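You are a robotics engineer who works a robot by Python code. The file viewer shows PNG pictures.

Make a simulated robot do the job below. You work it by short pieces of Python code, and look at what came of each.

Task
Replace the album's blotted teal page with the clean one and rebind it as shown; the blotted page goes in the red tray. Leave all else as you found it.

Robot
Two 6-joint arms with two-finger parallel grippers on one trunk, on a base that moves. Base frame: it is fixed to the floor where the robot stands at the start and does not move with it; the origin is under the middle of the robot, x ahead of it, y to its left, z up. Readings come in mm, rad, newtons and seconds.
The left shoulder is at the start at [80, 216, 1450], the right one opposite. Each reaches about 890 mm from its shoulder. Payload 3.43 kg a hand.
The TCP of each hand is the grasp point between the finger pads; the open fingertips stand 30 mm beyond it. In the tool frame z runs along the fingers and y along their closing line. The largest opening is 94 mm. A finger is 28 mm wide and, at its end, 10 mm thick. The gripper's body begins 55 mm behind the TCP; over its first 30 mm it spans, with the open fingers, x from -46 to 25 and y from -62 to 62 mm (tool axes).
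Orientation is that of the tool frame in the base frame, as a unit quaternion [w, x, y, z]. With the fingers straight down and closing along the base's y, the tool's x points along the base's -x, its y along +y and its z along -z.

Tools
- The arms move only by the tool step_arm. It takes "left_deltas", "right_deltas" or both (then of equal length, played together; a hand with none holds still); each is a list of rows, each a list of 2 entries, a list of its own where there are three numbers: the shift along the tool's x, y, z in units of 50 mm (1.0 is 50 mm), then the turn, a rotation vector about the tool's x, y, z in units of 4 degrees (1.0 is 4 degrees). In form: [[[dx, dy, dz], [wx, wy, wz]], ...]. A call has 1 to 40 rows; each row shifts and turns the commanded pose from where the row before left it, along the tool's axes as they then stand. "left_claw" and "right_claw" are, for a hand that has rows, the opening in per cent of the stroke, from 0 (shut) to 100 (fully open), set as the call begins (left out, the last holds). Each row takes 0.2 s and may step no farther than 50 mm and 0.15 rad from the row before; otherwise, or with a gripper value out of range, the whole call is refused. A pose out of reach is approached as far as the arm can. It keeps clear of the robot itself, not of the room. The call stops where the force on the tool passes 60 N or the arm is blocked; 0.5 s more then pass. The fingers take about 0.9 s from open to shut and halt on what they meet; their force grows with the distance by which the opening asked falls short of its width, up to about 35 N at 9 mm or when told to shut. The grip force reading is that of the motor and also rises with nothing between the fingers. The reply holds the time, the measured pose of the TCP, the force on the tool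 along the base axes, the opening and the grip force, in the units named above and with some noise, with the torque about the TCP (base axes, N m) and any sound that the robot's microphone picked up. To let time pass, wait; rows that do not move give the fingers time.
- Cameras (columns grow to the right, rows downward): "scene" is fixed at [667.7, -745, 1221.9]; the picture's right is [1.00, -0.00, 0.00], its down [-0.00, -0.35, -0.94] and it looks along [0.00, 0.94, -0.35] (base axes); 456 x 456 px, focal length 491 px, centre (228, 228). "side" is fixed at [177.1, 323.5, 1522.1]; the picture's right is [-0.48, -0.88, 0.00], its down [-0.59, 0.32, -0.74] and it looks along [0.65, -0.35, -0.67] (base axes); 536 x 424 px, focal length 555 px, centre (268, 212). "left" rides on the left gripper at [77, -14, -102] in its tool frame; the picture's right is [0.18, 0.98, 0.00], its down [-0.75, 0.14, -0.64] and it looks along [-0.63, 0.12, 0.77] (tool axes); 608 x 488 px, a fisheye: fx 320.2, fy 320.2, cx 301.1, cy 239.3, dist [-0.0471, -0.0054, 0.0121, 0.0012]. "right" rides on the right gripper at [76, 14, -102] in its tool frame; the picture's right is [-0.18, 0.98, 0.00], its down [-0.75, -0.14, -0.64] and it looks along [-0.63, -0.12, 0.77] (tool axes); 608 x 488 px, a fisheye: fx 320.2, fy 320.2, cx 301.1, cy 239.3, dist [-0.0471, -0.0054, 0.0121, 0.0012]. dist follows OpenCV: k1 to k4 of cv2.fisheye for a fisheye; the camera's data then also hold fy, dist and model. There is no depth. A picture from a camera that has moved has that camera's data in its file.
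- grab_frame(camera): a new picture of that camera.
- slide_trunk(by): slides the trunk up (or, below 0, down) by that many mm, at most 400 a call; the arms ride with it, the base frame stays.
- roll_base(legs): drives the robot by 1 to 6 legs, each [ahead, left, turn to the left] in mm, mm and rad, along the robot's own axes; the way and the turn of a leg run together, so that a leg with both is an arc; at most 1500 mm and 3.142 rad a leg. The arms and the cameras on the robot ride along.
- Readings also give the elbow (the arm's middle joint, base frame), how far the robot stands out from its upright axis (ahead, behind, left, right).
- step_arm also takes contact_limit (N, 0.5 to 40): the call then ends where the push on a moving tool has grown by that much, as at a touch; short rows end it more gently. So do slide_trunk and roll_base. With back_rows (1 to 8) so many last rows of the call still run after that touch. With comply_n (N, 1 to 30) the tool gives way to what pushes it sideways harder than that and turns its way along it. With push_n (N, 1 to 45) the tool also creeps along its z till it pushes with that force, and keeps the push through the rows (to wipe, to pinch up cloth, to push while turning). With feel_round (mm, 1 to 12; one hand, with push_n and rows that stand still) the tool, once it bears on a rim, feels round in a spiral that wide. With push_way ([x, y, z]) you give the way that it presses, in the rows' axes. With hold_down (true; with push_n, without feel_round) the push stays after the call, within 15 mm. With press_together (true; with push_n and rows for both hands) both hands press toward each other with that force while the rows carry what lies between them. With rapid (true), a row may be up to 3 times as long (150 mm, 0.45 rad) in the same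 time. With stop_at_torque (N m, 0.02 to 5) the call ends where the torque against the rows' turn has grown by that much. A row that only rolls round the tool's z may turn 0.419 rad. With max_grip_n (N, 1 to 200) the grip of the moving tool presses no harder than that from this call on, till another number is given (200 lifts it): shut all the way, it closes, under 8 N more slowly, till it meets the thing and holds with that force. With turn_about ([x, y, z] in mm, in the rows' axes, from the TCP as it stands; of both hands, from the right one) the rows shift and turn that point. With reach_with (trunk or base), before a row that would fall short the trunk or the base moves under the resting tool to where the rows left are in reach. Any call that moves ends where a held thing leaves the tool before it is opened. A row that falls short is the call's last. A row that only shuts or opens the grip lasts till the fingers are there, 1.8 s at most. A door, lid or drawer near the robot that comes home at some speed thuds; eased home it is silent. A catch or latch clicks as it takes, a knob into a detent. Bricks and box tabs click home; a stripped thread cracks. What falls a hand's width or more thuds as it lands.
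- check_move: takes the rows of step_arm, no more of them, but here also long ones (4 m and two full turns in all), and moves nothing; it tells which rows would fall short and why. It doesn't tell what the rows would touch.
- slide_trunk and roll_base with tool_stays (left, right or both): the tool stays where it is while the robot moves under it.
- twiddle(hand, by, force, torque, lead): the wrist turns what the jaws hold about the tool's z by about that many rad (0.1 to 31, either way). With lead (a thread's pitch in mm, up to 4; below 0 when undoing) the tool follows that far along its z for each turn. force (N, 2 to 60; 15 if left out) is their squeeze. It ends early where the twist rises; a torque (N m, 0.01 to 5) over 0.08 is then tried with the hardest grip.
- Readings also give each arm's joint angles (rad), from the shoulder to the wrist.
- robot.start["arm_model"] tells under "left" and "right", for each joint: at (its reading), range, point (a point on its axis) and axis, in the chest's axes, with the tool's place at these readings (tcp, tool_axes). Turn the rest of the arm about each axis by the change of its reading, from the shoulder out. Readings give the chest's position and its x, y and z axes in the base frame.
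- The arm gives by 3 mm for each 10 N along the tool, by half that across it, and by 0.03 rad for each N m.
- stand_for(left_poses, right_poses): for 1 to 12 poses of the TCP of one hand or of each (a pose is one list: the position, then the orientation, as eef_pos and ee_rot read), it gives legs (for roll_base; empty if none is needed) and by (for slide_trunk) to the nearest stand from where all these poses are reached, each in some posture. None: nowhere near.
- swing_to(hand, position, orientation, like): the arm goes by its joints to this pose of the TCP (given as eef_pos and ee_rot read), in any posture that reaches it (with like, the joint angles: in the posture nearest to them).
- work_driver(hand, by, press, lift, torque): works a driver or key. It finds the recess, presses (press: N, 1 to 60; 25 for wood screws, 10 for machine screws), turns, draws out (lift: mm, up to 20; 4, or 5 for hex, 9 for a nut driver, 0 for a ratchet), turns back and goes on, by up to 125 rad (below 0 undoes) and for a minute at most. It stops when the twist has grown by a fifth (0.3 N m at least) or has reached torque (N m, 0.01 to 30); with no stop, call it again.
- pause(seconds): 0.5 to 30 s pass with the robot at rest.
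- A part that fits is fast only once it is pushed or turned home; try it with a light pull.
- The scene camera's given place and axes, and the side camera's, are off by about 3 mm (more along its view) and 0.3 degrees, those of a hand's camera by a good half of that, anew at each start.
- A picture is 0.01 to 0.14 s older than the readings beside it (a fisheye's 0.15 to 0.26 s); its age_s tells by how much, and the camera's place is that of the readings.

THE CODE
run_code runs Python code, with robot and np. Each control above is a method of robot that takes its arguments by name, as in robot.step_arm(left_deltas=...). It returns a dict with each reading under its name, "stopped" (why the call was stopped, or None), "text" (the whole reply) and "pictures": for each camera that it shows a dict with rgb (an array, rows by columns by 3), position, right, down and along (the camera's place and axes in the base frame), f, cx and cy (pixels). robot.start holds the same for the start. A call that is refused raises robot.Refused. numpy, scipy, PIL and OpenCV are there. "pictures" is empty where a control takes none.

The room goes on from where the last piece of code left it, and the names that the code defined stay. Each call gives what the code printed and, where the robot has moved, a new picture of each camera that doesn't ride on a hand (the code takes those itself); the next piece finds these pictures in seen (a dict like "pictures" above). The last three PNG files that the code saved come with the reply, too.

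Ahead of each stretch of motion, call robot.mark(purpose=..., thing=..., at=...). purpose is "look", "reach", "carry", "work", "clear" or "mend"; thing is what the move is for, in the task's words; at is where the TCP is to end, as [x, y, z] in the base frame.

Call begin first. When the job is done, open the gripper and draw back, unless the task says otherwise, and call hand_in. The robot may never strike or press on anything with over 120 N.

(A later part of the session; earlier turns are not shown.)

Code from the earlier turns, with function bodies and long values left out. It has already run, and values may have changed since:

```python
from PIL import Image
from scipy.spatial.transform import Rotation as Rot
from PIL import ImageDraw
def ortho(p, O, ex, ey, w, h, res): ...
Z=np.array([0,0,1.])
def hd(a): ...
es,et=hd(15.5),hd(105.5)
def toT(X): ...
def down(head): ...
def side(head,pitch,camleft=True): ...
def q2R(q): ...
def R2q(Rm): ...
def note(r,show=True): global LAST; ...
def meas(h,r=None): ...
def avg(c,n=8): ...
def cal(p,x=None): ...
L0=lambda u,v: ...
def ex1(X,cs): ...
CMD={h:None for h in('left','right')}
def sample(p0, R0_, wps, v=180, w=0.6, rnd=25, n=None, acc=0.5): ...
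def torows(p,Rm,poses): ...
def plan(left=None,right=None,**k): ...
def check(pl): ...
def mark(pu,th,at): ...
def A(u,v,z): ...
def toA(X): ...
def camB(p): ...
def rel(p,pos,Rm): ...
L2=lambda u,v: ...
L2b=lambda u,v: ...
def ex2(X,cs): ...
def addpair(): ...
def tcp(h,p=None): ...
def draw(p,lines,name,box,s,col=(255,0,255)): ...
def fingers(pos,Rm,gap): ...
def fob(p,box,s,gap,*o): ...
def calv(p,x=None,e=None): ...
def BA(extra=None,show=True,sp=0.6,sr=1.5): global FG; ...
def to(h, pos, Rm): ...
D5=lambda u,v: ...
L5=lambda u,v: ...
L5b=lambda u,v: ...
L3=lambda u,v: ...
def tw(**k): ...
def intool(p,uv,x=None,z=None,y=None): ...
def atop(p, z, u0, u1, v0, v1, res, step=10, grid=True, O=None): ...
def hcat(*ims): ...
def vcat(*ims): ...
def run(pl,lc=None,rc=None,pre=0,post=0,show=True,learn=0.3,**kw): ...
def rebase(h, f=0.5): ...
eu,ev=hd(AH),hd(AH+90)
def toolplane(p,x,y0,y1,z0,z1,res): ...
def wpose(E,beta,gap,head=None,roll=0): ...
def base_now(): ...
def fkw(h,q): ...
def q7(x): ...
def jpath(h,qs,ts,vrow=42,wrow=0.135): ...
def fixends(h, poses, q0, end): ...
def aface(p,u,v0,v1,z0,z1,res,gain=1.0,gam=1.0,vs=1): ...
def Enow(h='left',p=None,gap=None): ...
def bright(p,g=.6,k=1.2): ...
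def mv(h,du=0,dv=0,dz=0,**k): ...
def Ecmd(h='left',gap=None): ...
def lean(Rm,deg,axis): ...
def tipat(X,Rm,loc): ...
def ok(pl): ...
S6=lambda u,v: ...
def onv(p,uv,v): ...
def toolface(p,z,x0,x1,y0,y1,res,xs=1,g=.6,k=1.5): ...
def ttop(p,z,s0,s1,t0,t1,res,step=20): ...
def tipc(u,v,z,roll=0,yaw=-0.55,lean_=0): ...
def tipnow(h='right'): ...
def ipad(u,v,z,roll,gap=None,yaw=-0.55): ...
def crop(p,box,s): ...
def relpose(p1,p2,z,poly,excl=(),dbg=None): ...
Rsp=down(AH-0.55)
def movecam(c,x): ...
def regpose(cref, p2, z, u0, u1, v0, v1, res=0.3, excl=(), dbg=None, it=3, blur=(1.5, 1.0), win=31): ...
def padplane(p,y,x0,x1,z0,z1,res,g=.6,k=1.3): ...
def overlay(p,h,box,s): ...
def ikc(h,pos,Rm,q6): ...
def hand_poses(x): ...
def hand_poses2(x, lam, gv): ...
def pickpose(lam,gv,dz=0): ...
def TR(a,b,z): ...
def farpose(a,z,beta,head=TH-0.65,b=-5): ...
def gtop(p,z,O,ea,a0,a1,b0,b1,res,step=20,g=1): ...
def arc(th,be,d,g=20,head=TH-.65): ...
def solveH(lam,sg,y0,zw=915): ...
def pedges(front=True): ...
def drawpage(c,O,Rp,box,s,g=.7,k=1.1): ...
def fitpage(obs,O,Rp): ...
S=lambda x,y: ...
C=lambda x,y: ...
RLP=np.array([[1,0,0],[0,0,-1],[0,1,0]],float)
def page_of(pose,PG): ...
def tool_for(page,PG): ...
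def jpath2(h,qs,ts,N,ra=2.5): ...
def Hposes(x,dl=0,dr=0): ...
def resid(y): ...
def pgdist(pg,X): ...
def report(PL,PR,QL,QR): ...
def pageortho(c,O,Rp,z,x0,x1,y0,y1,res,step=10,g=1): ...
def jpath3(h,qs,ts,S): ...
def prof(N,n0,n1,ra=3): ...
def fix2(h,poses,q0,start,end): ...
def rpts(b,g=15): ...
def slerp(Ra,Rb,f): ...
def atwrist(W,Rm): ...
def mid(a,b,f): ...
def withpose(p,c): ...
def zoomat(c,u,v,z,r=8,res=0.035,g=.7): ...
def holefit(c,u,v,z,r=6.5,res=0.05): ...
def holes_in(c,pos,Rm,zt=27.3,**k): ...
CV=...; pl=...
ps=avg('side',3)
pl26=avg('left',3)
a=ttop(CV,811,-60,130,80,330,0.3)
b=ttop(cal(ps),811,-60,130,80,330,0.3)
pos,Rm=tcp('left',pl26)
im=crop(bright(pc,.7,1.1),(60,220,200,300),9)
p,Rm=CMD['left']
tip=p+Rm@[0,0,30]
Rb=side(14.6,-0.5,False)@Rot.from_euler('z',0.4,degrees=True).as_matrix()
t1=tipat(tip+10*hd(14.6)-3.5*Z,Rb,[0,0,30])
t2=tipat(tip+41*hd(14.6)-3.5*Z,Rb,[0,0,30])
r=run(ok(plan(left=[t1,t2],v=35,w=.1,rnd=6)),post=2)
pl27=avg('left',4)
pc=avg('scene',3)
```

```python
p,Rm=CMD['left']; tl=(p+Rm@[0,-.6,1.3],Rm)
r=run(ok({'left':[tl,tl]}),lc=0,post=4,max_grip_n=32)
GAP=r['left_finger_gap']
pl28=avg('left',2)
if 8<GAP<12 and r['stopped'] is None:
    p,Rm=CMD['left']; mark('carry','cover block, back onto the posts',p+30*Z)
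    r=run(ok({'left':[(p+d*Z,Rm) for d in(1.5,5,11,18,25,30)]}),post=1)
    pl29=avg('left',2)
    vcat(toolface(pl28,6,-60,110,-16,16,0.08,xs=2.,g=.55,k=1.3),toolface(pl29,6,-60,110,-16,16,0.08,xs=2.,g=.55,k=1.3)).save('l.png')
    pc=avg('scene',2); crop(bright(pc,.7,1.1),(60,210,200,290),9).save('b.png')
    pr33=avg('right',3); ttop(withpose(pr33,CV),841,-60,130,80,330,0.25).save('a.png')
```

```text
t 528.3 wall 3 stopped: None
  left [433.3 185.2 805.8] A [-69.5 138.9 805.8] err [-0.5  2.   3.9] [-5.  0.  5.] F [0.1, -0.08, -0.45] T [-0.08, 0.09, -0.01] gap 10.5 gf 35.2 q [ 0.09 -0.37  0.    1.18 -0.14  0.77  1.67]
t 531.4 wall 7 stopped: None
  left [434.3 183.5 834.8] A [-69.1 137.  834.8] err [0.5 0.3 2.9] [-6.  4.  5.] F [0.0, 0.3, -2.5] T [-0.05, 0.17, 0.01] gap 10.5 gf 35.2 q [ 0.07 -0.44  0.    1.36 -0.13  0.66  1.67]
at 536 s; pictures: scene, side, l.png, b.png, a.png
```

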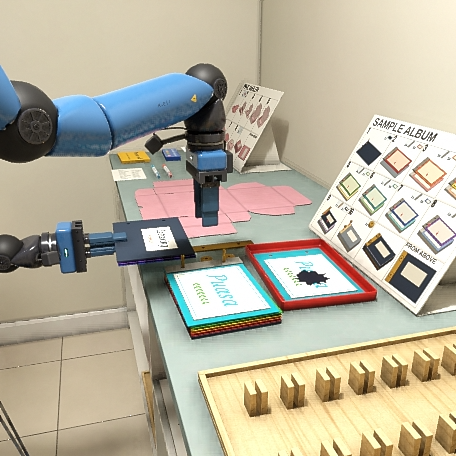

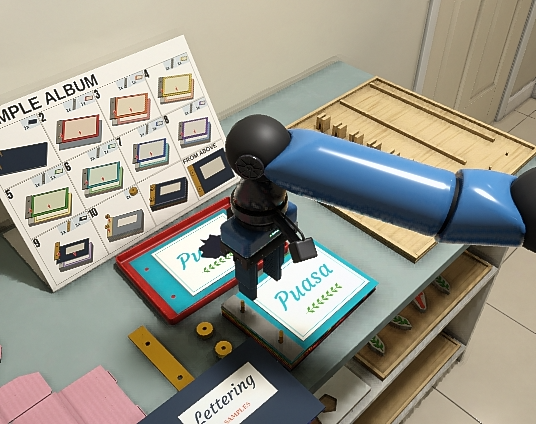

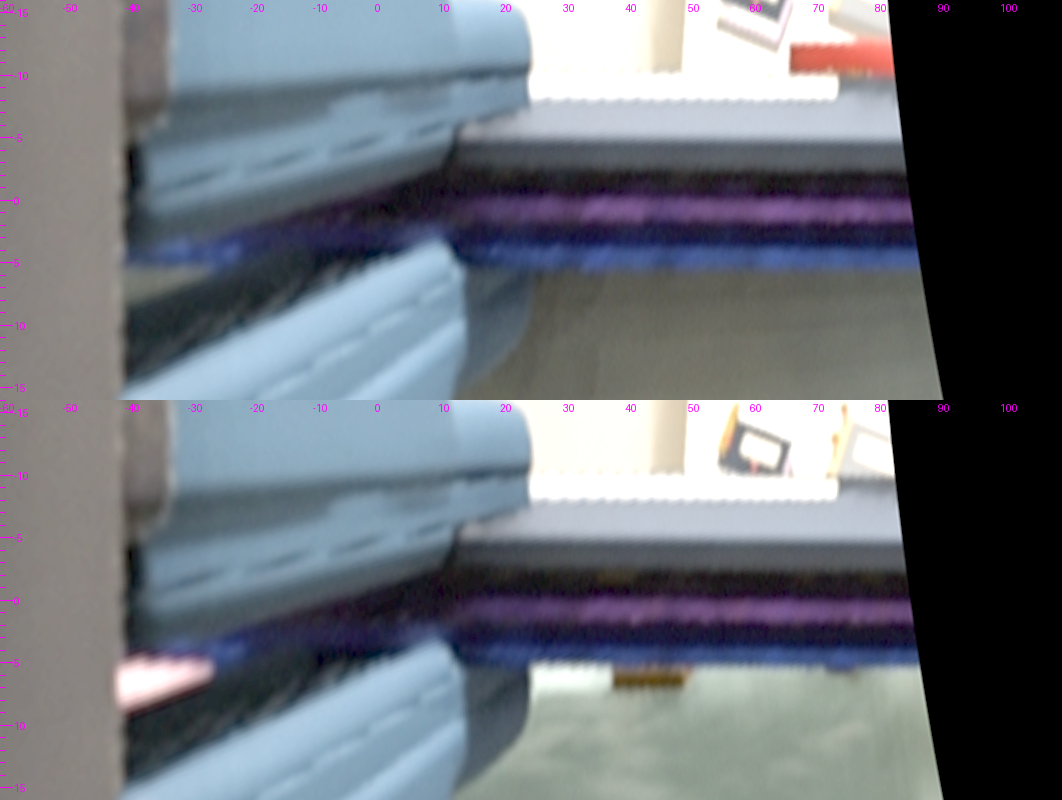

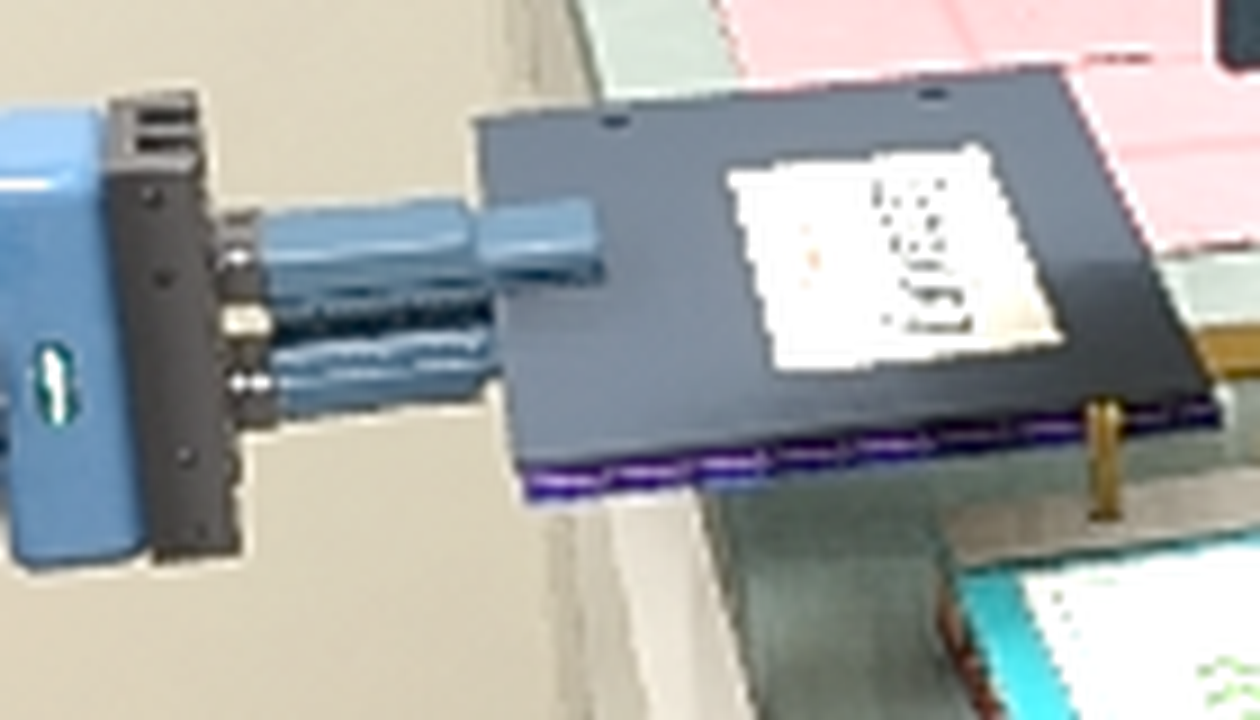

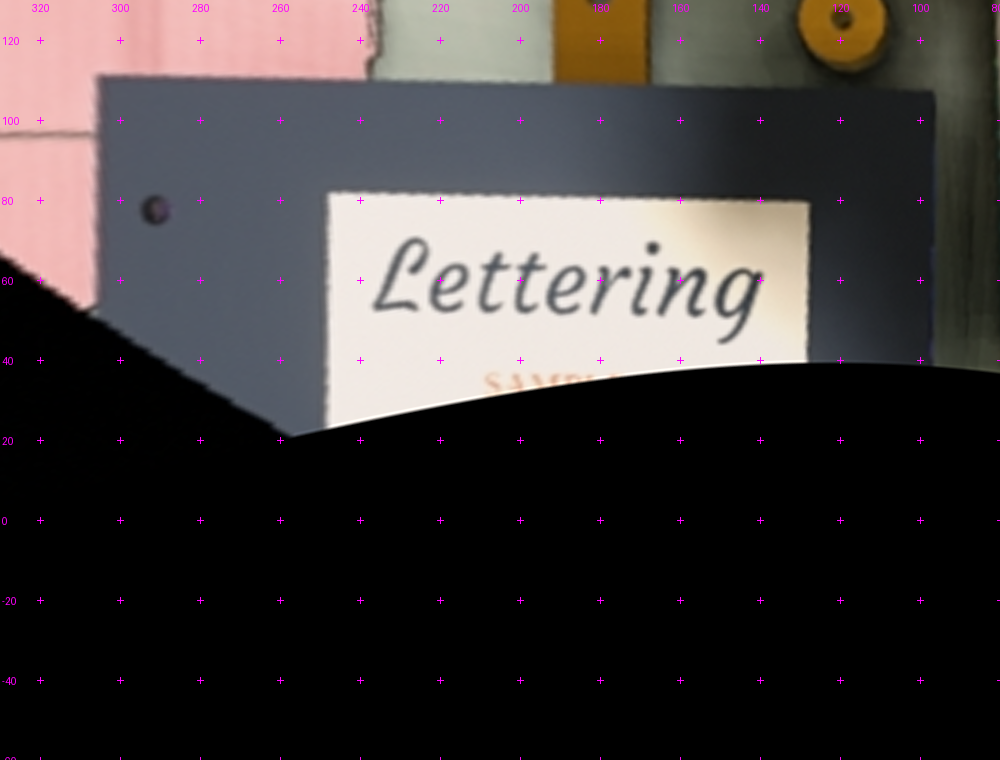

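```python
HB=np.array([[-90.3,5.4,40.3],[-90.3,5.4,120.3]])   # holes at the block's underside, left tool frame
Rt=side(18.3,2.7,False)@Rot.from_euler('z',0.3,degrees=True).as_matrix()
tg=tipat(A(43.7-1.5,-7.8-1.2,861.5-2.5),Rt,HB[0]); print(toA(tg[0]+tg[1]@[0,5.4,30]))
p,Rm=CMD['left']
w1=(p+8*es-5*et+36*Z,slerp(Rm,Rt,.05)); w2=(tg[0]+30*ev-3*eu+7*Z,slerp(Rm,Rt,.9))
pl=plan(left=[w1,w2,tg],v=75,w=.25,rnd=15,acc=.6)
for a in pl['left']: print(toA(a[0]+a[1]@[105,5.4,153]).round(0),toA(a[0]+a[1]@[105,5.4,7]).round(0),toT(a[0]+a[1]@[0,48,-55]).round(0))
mark('carry','cover block, back onto the posts',tg[0])
check(pl)
```

```text
[ 31.  -99.2 859. ]
[ 76.  20. 830.] [-70.  31. 828.] [-98. 203. 786.]
[ 77.  20. 836.] [-68.  30. 835.] [-96. 202. 793.]
[ 80.  18. 848.] [-66.  28. 847.] [-94. 200. 805.]
[ 83.  13. 859.] [-62.  24. 858.] [-90. 196. 816.]
[ 88.   3. 863.] [-58.  13. 862.] [-86. 185. 820.]
[ 92. -10. 862.] [-53.  -1. 862.] [-81. 171. 821.]
[ 97. -24. 862.] [-49. -15. 863.] [-76. 157. 821.]
[102. -37. 862.] [-44. -29. 863.] [-71. 143. 822.]
[106. -51. 862.] [-40. -43. 864.] [-66. 129. 822.]
[111. -64. 862.] [-35. -57. 864.] [-62. 115. 823.]
[115. -77. 862.] [-30. -71. 864.] [-57. 102. 823.]
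[120. -91. 862.] [-26. -85. 864.] [-52.  88. 824.]
[ 124. -104.  861.] [-21. -99. 865.] [-47.  74. 824.]
[ 129. -118.  861.] [ -17. -113.  865.] [-42.  60. 825.]
[ 134. -131.  861.] [ -12. -127.  866.] [-37.  46. 825.]
[ 138. -144.  861.] [  -8. -141.  866.] [-32.  32. 826.]
[ 143. -158.  861.] [  -3. -155.  866.] [-28.  18. 826.]
[ 147. -171.  860.] [   1. -169.  866.] [-23.   4. 827.]
[ 150. -185.  858.] [   4. -183.  864.] [-20. -10. 825.]
[ 152. -196.  855.] [   6. -194.  862.] [-18. -22. 823.]
[ 153. -203.  853.] [   7. -202.  860.] [-17. -29. 821.]
[ 153. -205.  853.] [   7. -204.  860.] [-16. -32. 820.]
every row is in reach
at 537 s; pictures: scene, side
```

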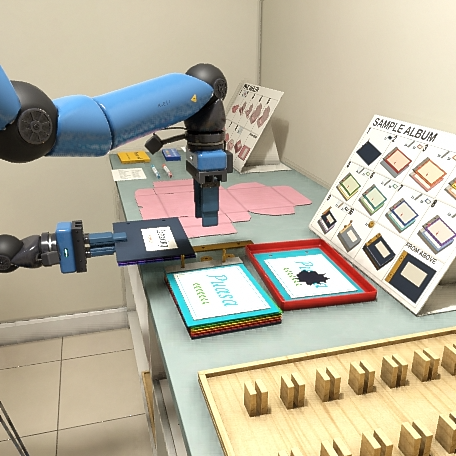

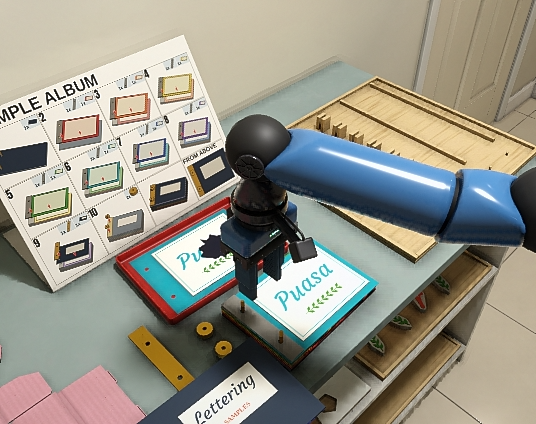

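```python
r=run(ok(pl),post=2)
pr34=avg('right',4); c=withpose(pr34,CV); pl30=avg('left',1)
posL,RmL=tcp('left',pl30); HT=[toA(posL+RmL@(h-[0,10.6,0])) for h in HB]; print(HT)
hcat(zoomat(c,43.7,-7.8,HT[0][2]),zoomat(c,123.6,-8.8,HT[1][2])).save('a.png')
Ob,Rb_=page_of((posL,RmL),(np.array([-104.6,-5.2,7.]),RLP))
pageortho(c,Ob,Rb_,0,-10,220,-10,160,0.2,g=.7).save('b.png')
ps=avg('side',2); pc=avg('scene',2)
hcat(crop(bright(pc,.8,1),(150,235,290,335),5.5),crop(bright(ps,.6,1.1),(205,270,315,370),5.5)).save('l.png')
```

```text
t 543.9 wall 21 stopped: None
  left [577.1 -15.2 869.9] A [  1.8 -97.2 869.9] err [-0.   1.8  4.1] [-5.  5.  1.] F [-0.13, 0.12, -1.59] T [-0.04, 0.17, 0.04] gap 10.4 gf 34.8 q [-0.88 -0.04  0.    1.21  1.35  0.96  0.45]
[array([ 42.6,  -7.1, 873. ]), array([122.5,  -7.9, 868.9])]
at 550 s; pictures: scene, side, a.png, b.png, l.png
```

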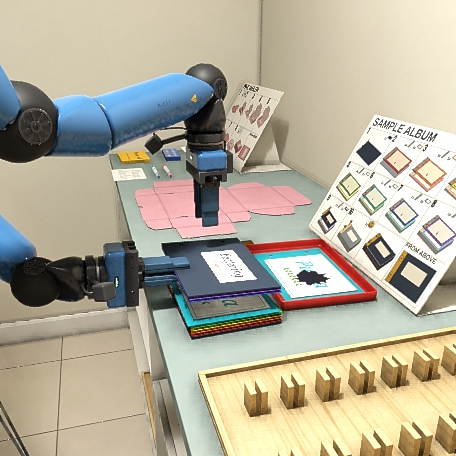

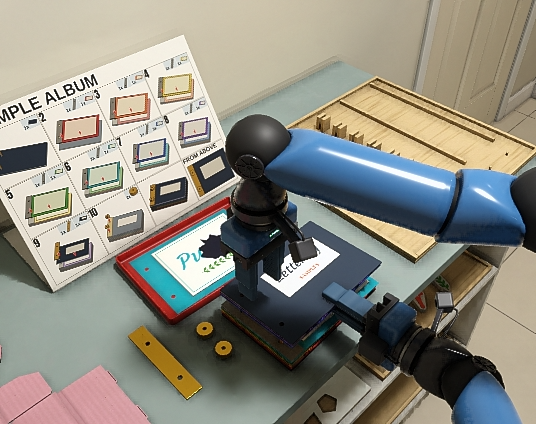

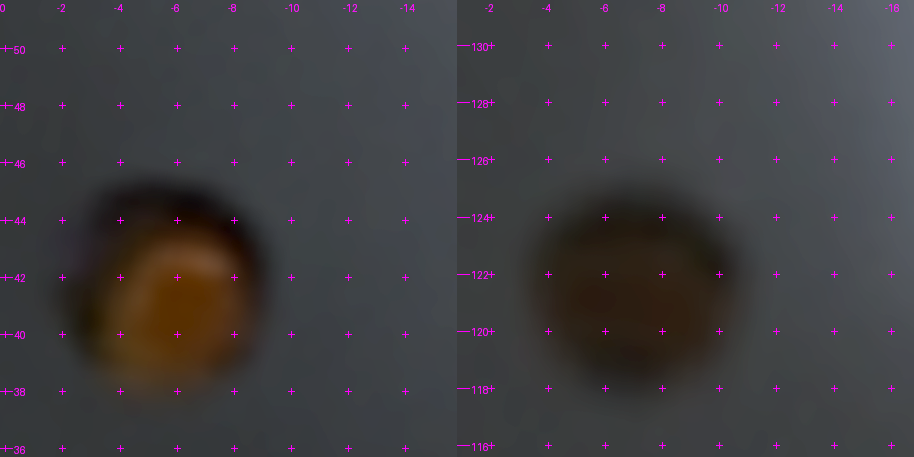

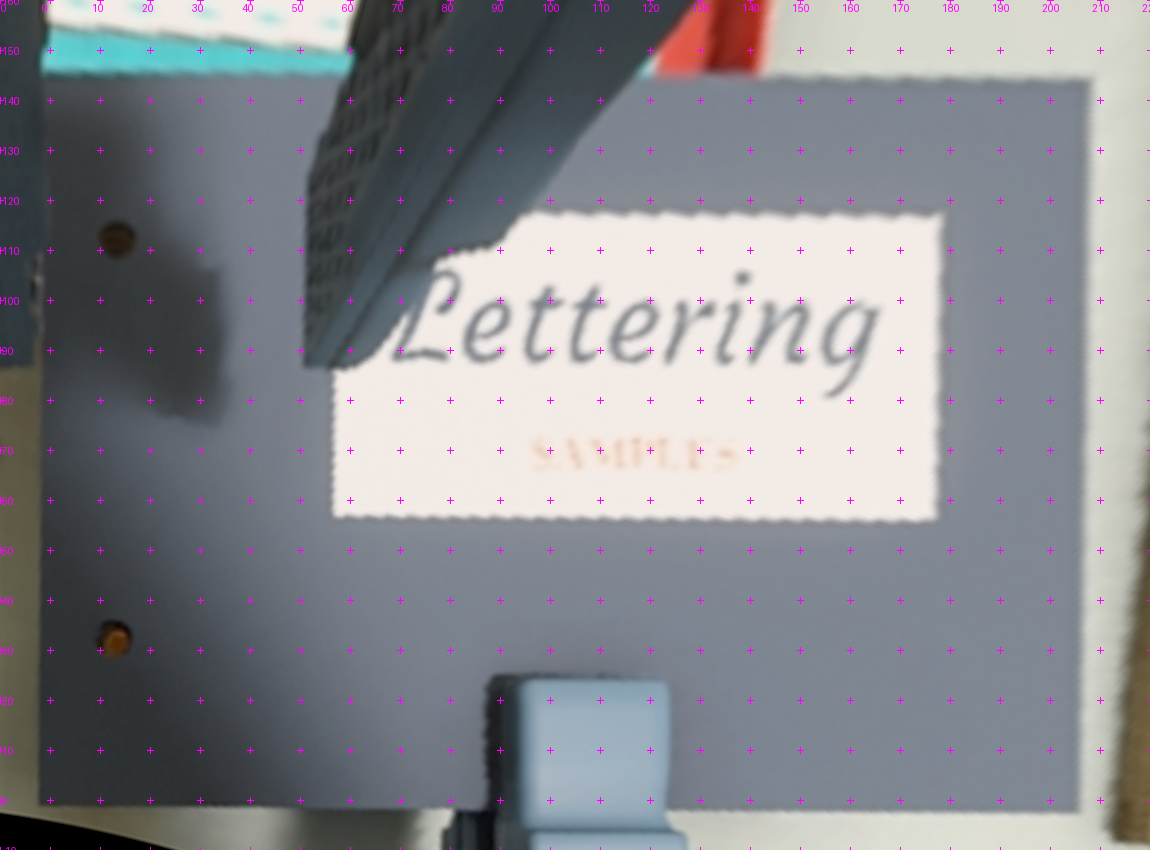

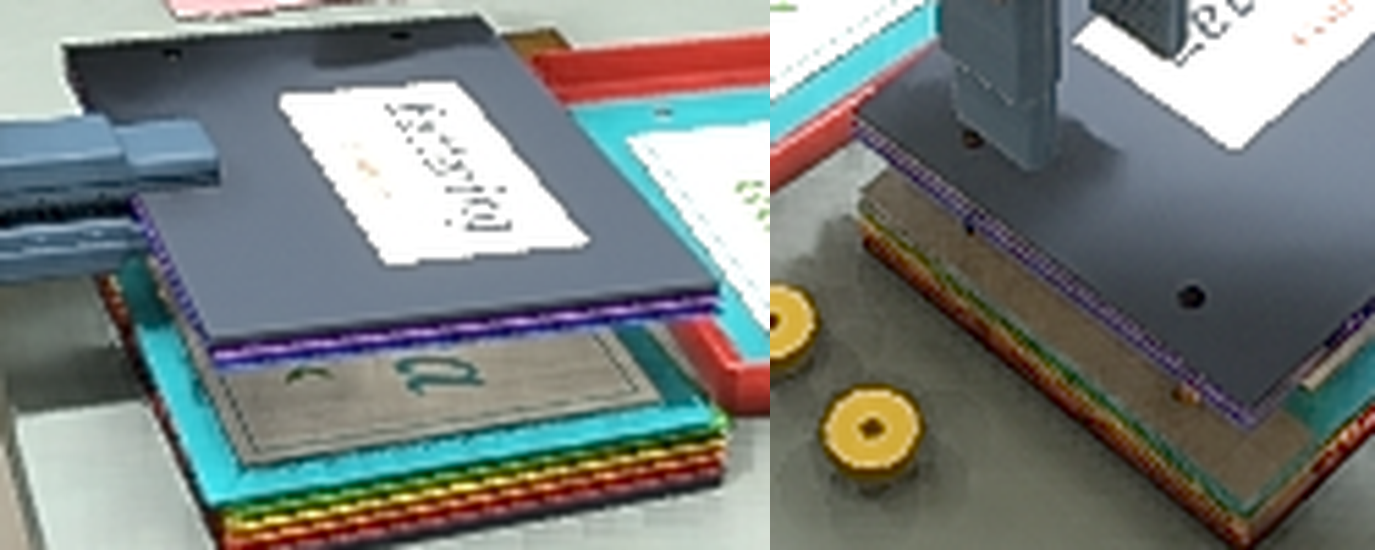

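```python
def adj(du,dv,dz,yaw=0,pitch=0,piv=(-90.3,0,80.3),h='left'):
    p,Rm=CMD[h]; X=p+Rm@np.array(piv); R2=lean(lean(Rm,yaw,Z),pitch,ev); return tipat(X+du*eu+dv*ev+dz*Z,R2,piv)
pl={'left':[adj(2.25*f,-1.85*f,-4.3*f,.22*f) for f in(.25,.65,1)]}
r=run(ok(pl),post=3)
pr35=avg('right',4); c=withpose(pr35,CV)
def enh(im,k=2.2): return Image.fromarray(np.clip(np.array(im).astype(float)*k,0,255).astype(np.uint8))
hcat(enh(zoomat(c,43.7,-7.8,868.7)),enh(zoomat(c,123.6,-8.8,864.6))).save('a.png')
```

```text
t 553.4 wall 4 stopped: None
  left [580.5 -18.3 864.5] A [   4.1 -101.3  864.5] err [ 0.2 -0.1  3. ] [-6.  9.  5.] F [-0.16, 0.13, -2.04] T [-0.04, 0.18, -0.01] gap 10.5 gf 35.5 q [-0.88 -0.01  0.    1.17  1.35  0.98  0.46]
at 556 s; pictures: scene, side, a.png
```

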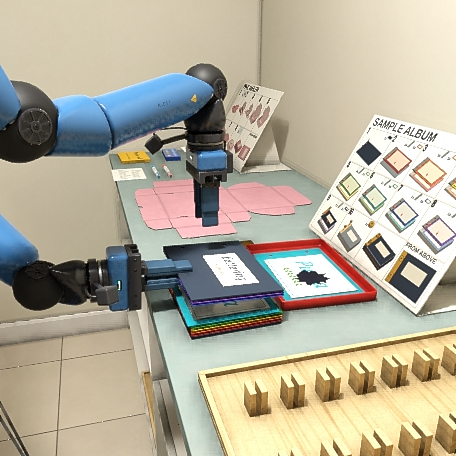

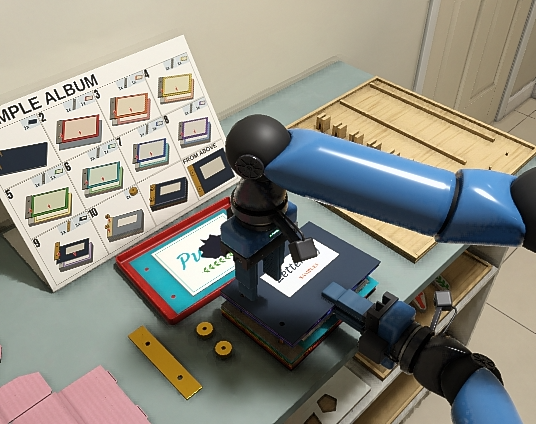

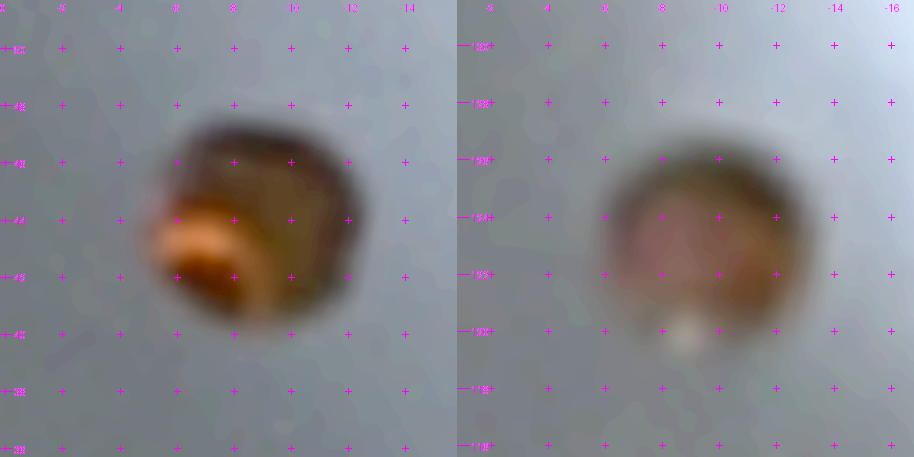

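```python
pl={'left':[adj(0,.3,-.4),adj(0,.5,-.9)]}
r=run(ok(pl),post=3)
pr36=avg('right',4); c=withpose(pr36,CV)
hcat(enh(zoomat(c,43.7,-7.8,867)),enh(zoomat(c,123.6,-8.8,862.8))).save('a.png')
```

```text
t 559.0 wall 6 stopped: None
  left [582.4 -16.8 864.2] A [   6.3 -100.5  864.2] err [2.3 0.9 3.6] [-6.  9.  5.] F [-0.37, -0.21, -1.94] T [-0.03, 0.15, 0.04] gap 10.5 gf 34.2 q [-0.88 -0.01  0.    1.17  1.34  0.97  0.46]
at 561 s; pictures: scene, side, a.png
```

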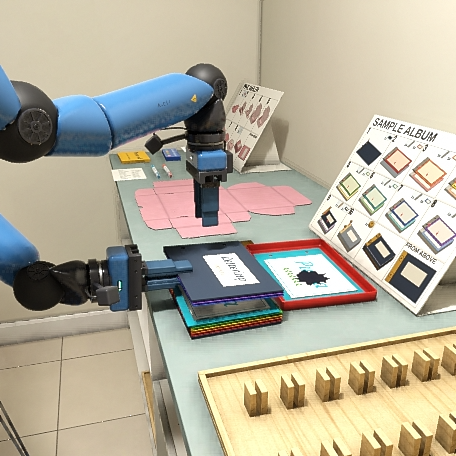

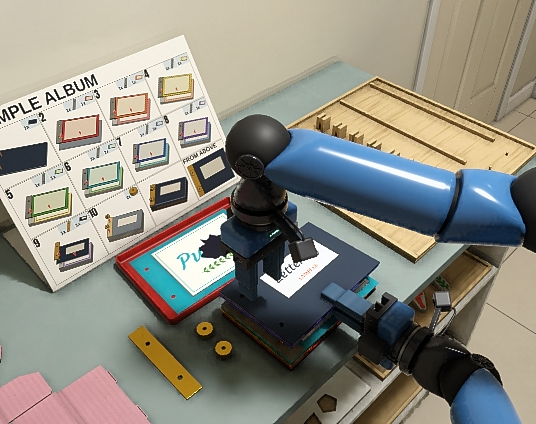

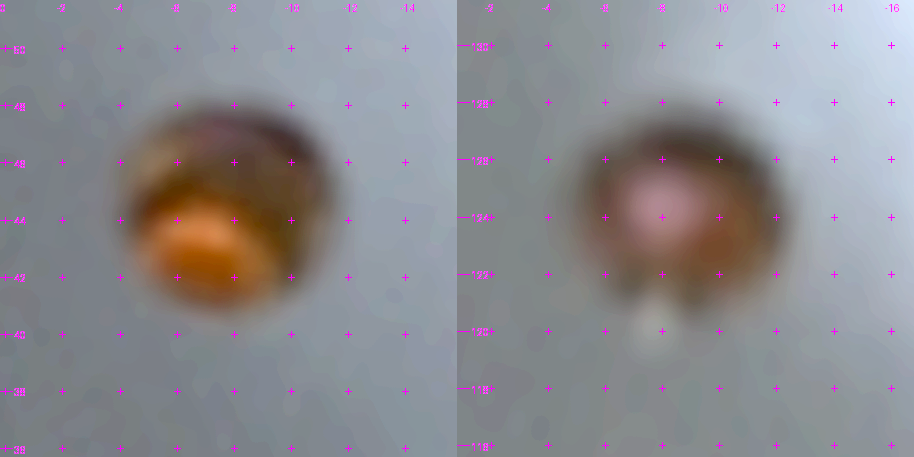

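```python
mark('work','cover block, onto the posts',adj(0,0,-22)[0])
pl={'left':[adj(-.15,0,-d) for d in(.8,1.8,2.8,3.8,4.8,5.8,6.8,7.8,9,10.5,12,13.5)]}
r=run(ok(pl),post=2,contact_limit=3)
pr37=avg('right',3); c=withpose(pr37,CV); dz=864.2-r['left_eef_pos'][2]
hcat(enh(zoomat(c,43.7,-7.8,867-dz),1.8),enh(zoomat(c,123.6,-8.8,862.8-dz),1.8)).save('a.png')
pl31=avg('left',1); toolface(pl31,6,-60,110,-16,16,0.08,xs=2.,g=.55,k=1.3).save('l.png')
```

```text
t 565.2 wall 20 stopped: None
  left [581.6 -16.4 853.4] A [  5.7 -99.8 853.4] err [1.6 1.4 6.3] [-6.  9.  5.] F [-0.08, -0.5, -2.48] T [-0.06, 0.17, 0.03] gap 10.5 gf 35.1 q [-0.88  0.01  0.    1.1   1.31  0.99  0.52]
at 568 s; pictures: scene, side, a.png, l.png
```

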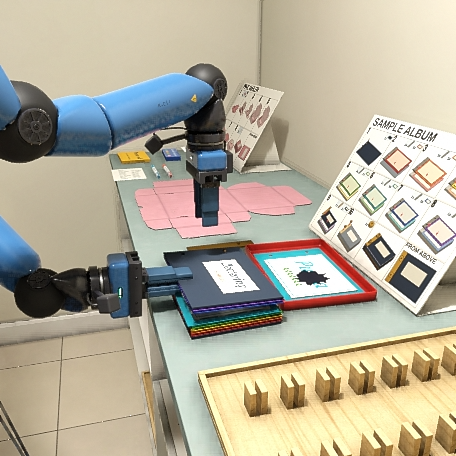

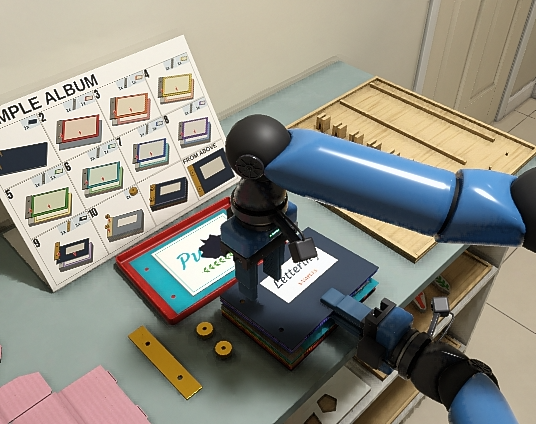

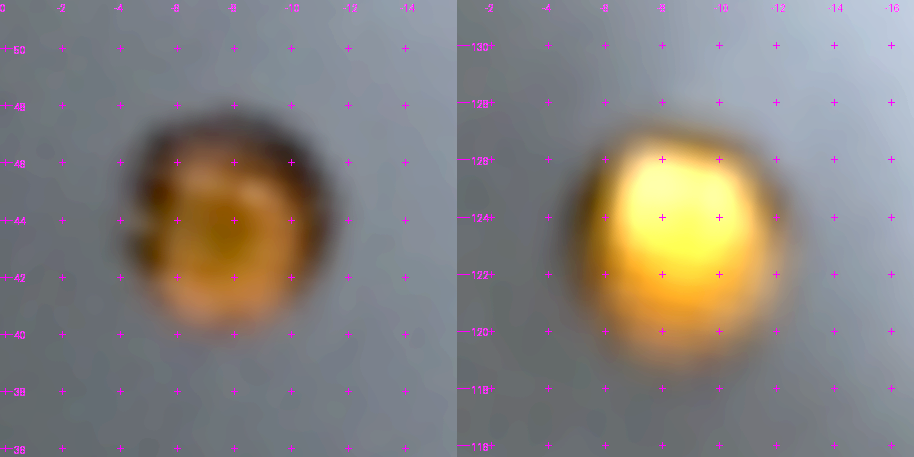

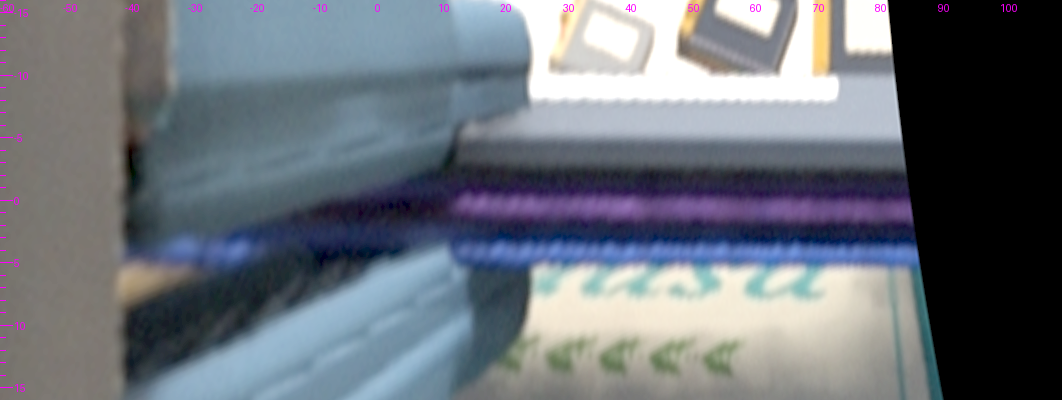

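```python
r=run(ok({'left':[adj(0,0,-1),adj(0,0,-2)]}))
rows=[CMD['left']]*3+[mv('left',a,0,b) for a,b in((-1.5,0),(-4.5,0),(-8,0),(-11.5,0),(-14.5,-.6),(-17,-2),(-19.5,-2.7),(-22,-2.8),(-24.5,-2.8),(-27.5,-2.8),(-33,-2.5),(-40,-2),(-44,-1.5))]
mark('clear','cover block',rows[-1][0])
r=run(ok({'left':rows}),lc=17,post=1); GAP=17
pr38=avg('right',5); c=withpose(pr38,CV); pl32=avg('left',4); ps=avg('side',2); pc=avg('scene',2)
enh(atop(c,838.5,-5,170,-215,20,0.2),1.5).save('a.png')
aface(cal(pl32),8,-190,0,796,850,0.07,gain=1.3,gam=.7,vs=2.4).save('b.png')
hcat(crop(bright(pc,.8,1),(150,235,290,345),5.5),crop(bright(ps,.6,1.1),(205,230,395,380),4)).save('l.png')
```

```text
t 570.8 wall 6 stopped: None
  left [579.8 -16.3 849.7] A [  4.  -99.1 849.7] err [-0.2  1.5  4.6] [-6.  7.  4.] F [1.1, -0.2, -1.4] T [-0.11, 0.18, -0.01] gap 10.5 gf 34.5 q [-0.88  0.01  0.    1.09  1.31  0.99  0.53]
t 575.5 wall 46 stopped: None
  left [538.4 -29.4 847.9] A [-39.4 -98.2 847.9] err [0.  2.6 4.3] [-7.  1.  4.] F [0.9, -0.7, 0.8] T [-0.02, 0.01, 0.04] gap 17.2 gf 0.1 q [-1.   -0.05  0.    1.15  1.37  1.1   0.51]
at 575 s; pictures: scene, side, a.png, b.png, l.png
```

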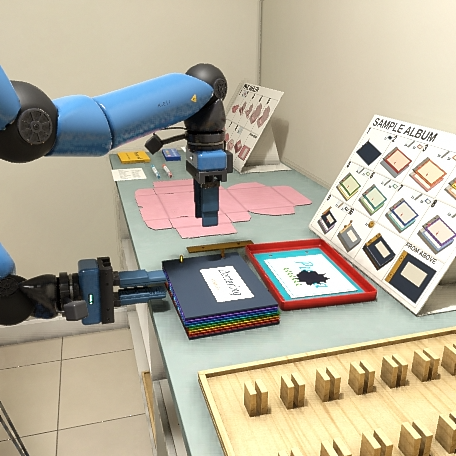

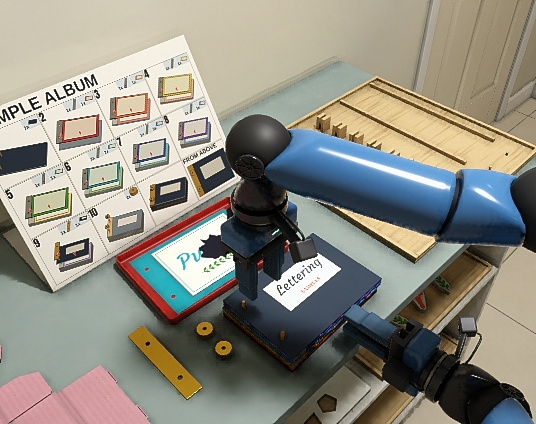

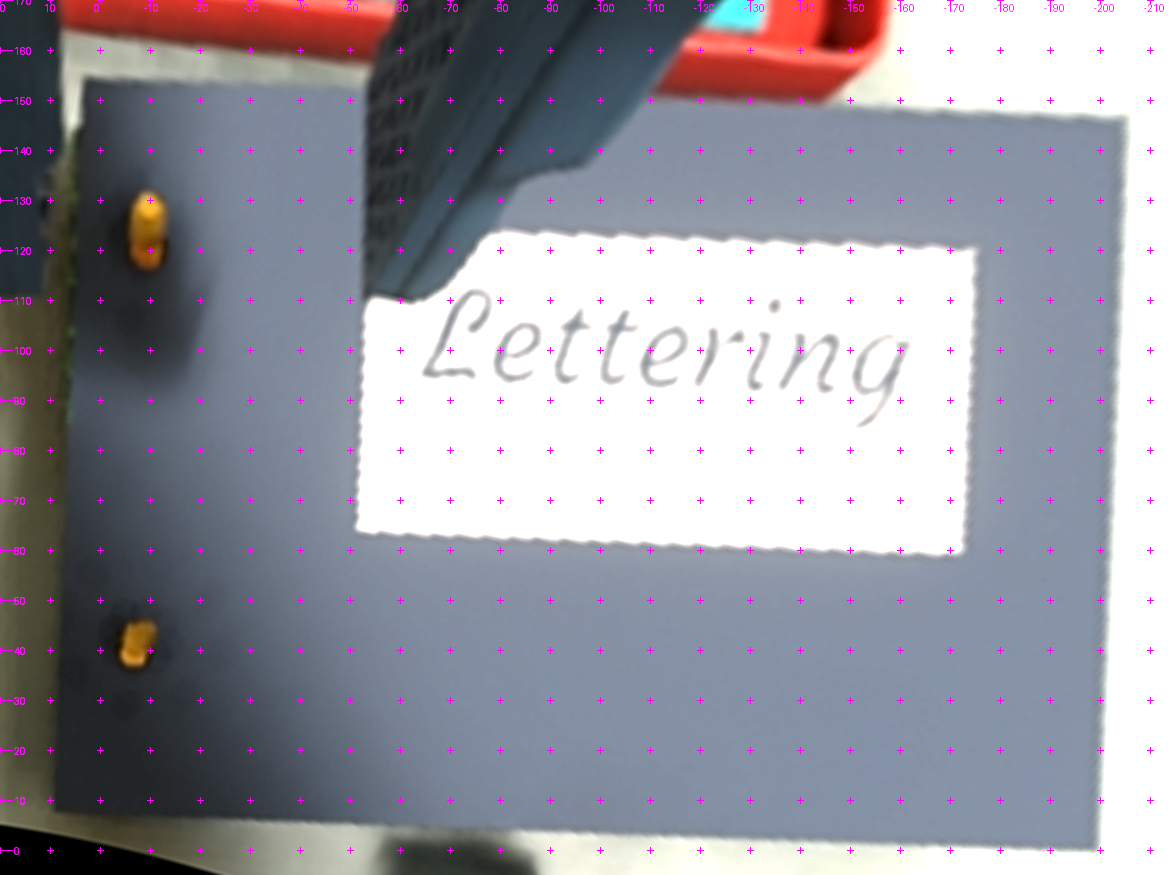

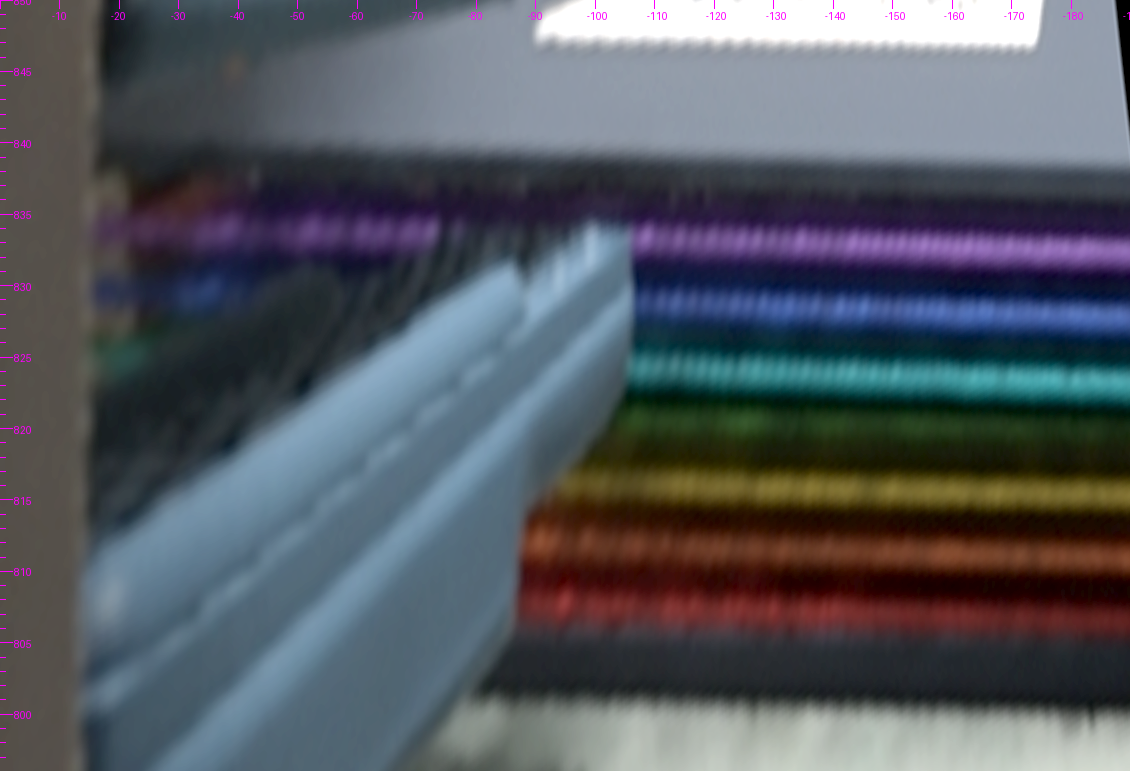

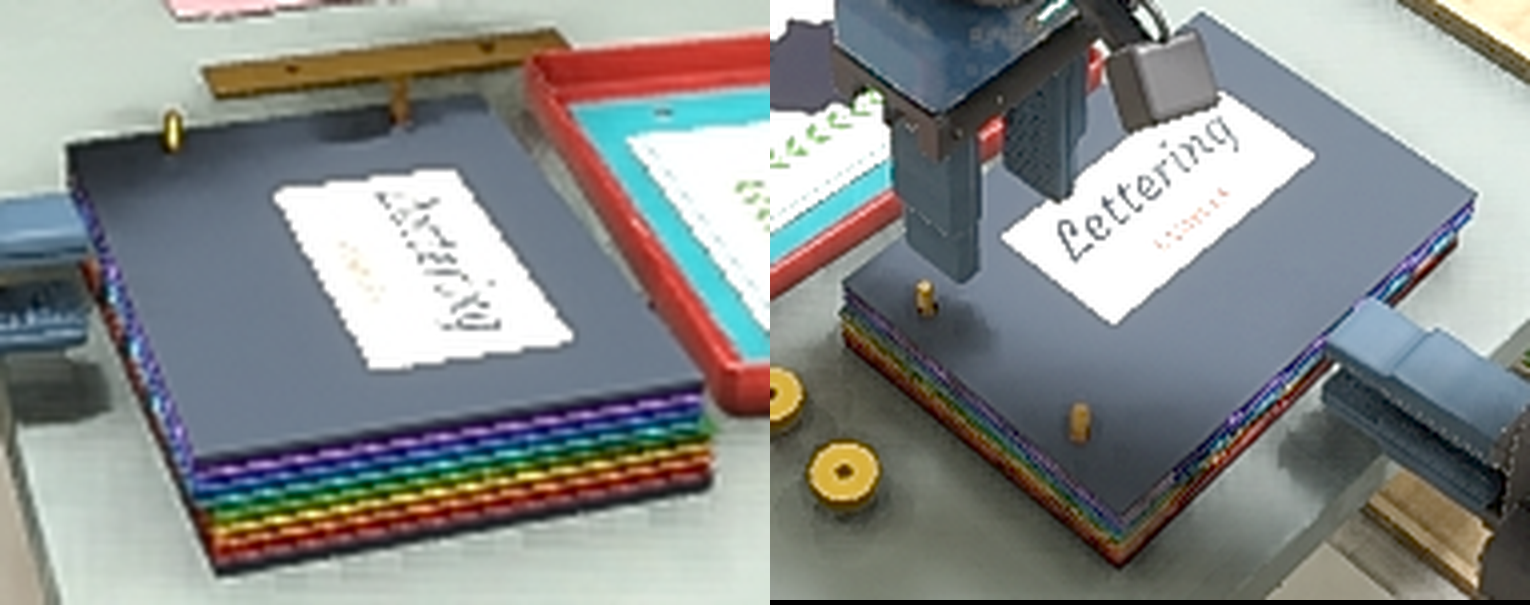

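```python
hcat(zoomat(c,43,-8,851.3),zoomat(c,123,-9,851.3)).save('b.png')
vcat(enh(atop(c,838.5,-6,16,-215,20,0.2,step=5),1.3),enh(aface(cal(pc),0,0,1,0,1,1),1)).save('a.png')
# free edge seen from the scene camera
def vface(p,v,u0,u1,z0,z1,res):
    a=ortho(p,A(u0,v,z1),eu,-Z,u1-u0,z1-z0,res); im=Image.fromarray((np.clip((a/255.)**.7*1.2,0,1)*255).astype(np.uint8)); d=ImageDraw.Draw(im)
    for u in range(u0,u1+1,5): d.line([((u-u0)/res,0),((u-u0)/res,10)],fill=(255,0,255)); d.text(((u-u0)/res,12),str(u),fill=(255,0,255)) if u%10==0 else None
    return im
pc=avg('scene',6); vface(cal(pc),-201,-15,165,795,850,0.13).save('l.png')
print(toA(Enow('left',pl32)),toA(Ecmd()))
```

```text
[ -9.1 -99.8 837.9] [ -10.7 -100.7  833.5]
at 575 s; pictures: b.png, a.png, l.png
```

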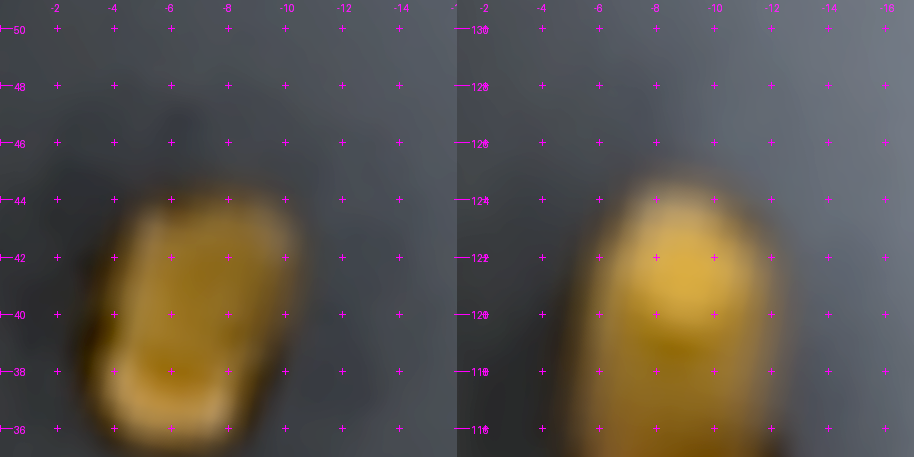

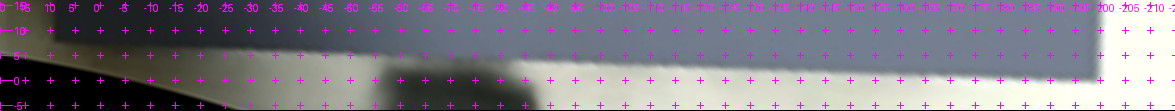

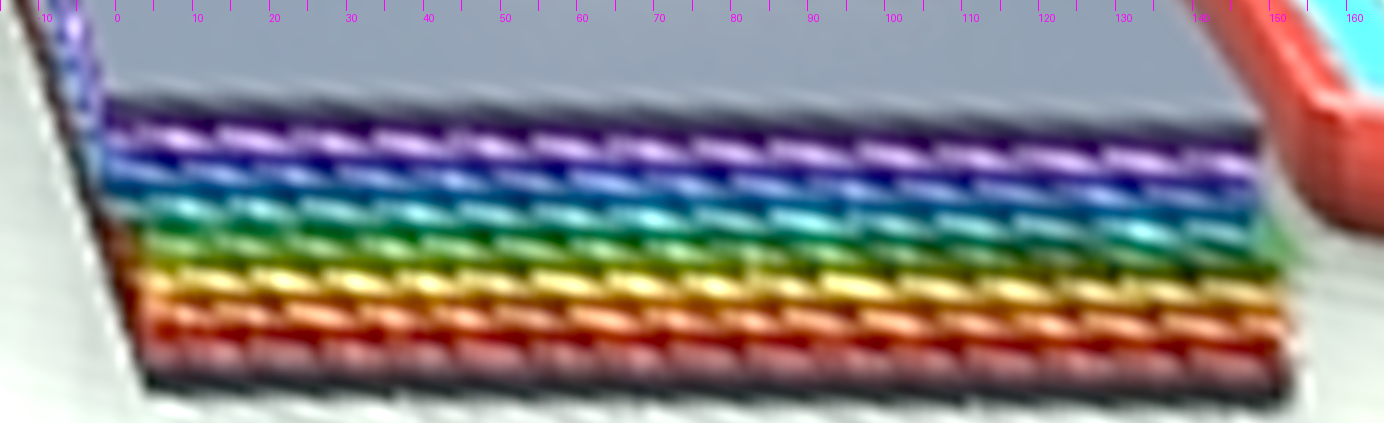

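```python
Rq=side(17.4,0,False)
t1=tipat(A(-4,-150,825.5),Rq,[0,0,30]); t2=tipat(A(4.2,-150,825.5),Rq,[0,0,30])
mark('work','album pages (square the stack)',t2[0])
pa=plan(left=[t1],v=60,acc=.4)
pl={'left':pa['left']+[mid(t1,t2,f) for f in(.25,.5,.68,.84,1)]}
r=run(ok(pl),lc=2,post=2); GAP=2
pr39=avg('right',5); c=withpose(pr39,CV); pc=avg('scene',6)
enh(atop(c,838.5,-6,170,-215,20,0.2,step=10),1.3).save('a.png'); vface(cal(pc),-201,-15,165,795,850,0.13).save('l.png')
hcat(zoomat(c,43,-8,851.3),zoomat(c,123,-9,851.3)).save('b.png')
```

```text
Traceback (most recent call last):
  File "code150", line 6, in <module>
    r=run(ok(pl),lc=2,post=2); GAP=2
          ~~^^^^
  File "code50", line 10, in ok
    if 'every row is in reach' not in r['text']: raise RuntimeError(r['text'])
                                                 ^^^^^^^^^^^^^^^^^^^^^^^^^^^^^
RuntimeError: left hand would fall short: row 4, 5, 6 (row 4: the arm would meet the robot's body; short by 12.0 mm and 0.017 rad; the last pose is in reach with the trunk moved by -100.0 mm; with reach_with the robot looks for a place from which the rows are in reach)
at 575 s; pictures: scene, side
```

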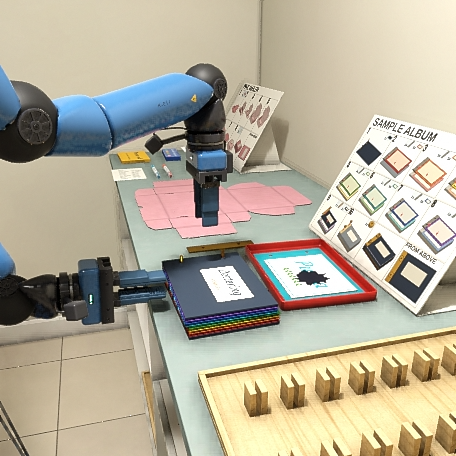

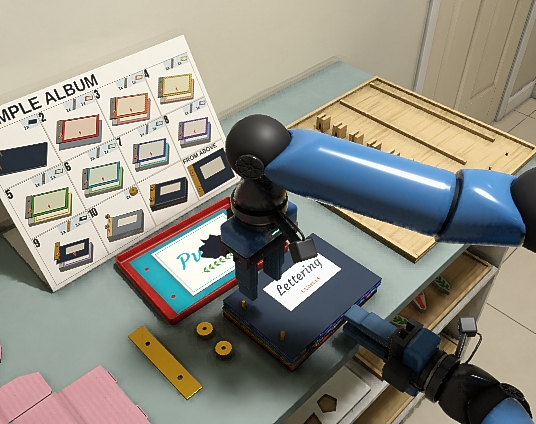

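```python
for vv in(-128,-122,-115,-108):
    t1=tipat(A(-3,vv,825.5),Rq,[0,0,30]); t2=tipat(A(4.8,vv,825.5),Rq,[0,0,30])
    pa=plan(left=[t1],v=50,acc=.4)
    pl={'left':pa['left']+[mid(t1,t2,f) for f in(.25,.5,.68,.84,1)]}
    try: ok(pl); print(vv); break
    except RuntimeError as e: print(vv,str(e)[:120])
mark('work','album pages (square the stack)',t2[0])
r=run(ok(pl),lc=2,post=2); GAP=2
pr39=avg('right',5); c=withpose(pr39,CV); pc=avg('scene',6)
enh(atop(c,838.5,-6,170,-215,20,0.2,step=10),1.3).save('a.png'); vface(cal(pc),-201,-15,165,795,850,0.13).save('l.png')
hcat(zoomat(c,43,-8,851.3),zoomat(c,123,-9,851.3)).save('b.png')
```

```text
-128 left hand would fall short: row 4, 5 (row 4: the arm would meet the robot's body; short by 7.0 mm and 0.017 rad; the las
-122 left hand would fall short: row 4 (row 4: the arm would meet the robot's body; short by 7.0 mm and 0.017 rad; another po
-115 left hand would fall short: row 4 (row 4: the arm would meet the robot's body; short by 4.0 mm and 0.0 rad; another post
-108
t 577.9 wall 9 stopped: None
  left [554.2 -32.1 830.2] A [ -25.3 -105.8  830.2] err [-0.6  1.3  4.7] [-0.  2. -0.] F [-1.18, -0.51, 0.55] T [0.02, 0.01, 0.0] gap 2.8 gf 0.0 q [-0.97  0.04  0.    0.94  1.23  1.1   0.68]
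at 578 s; pictures: scene, side, a.png, l.png, b.png
```

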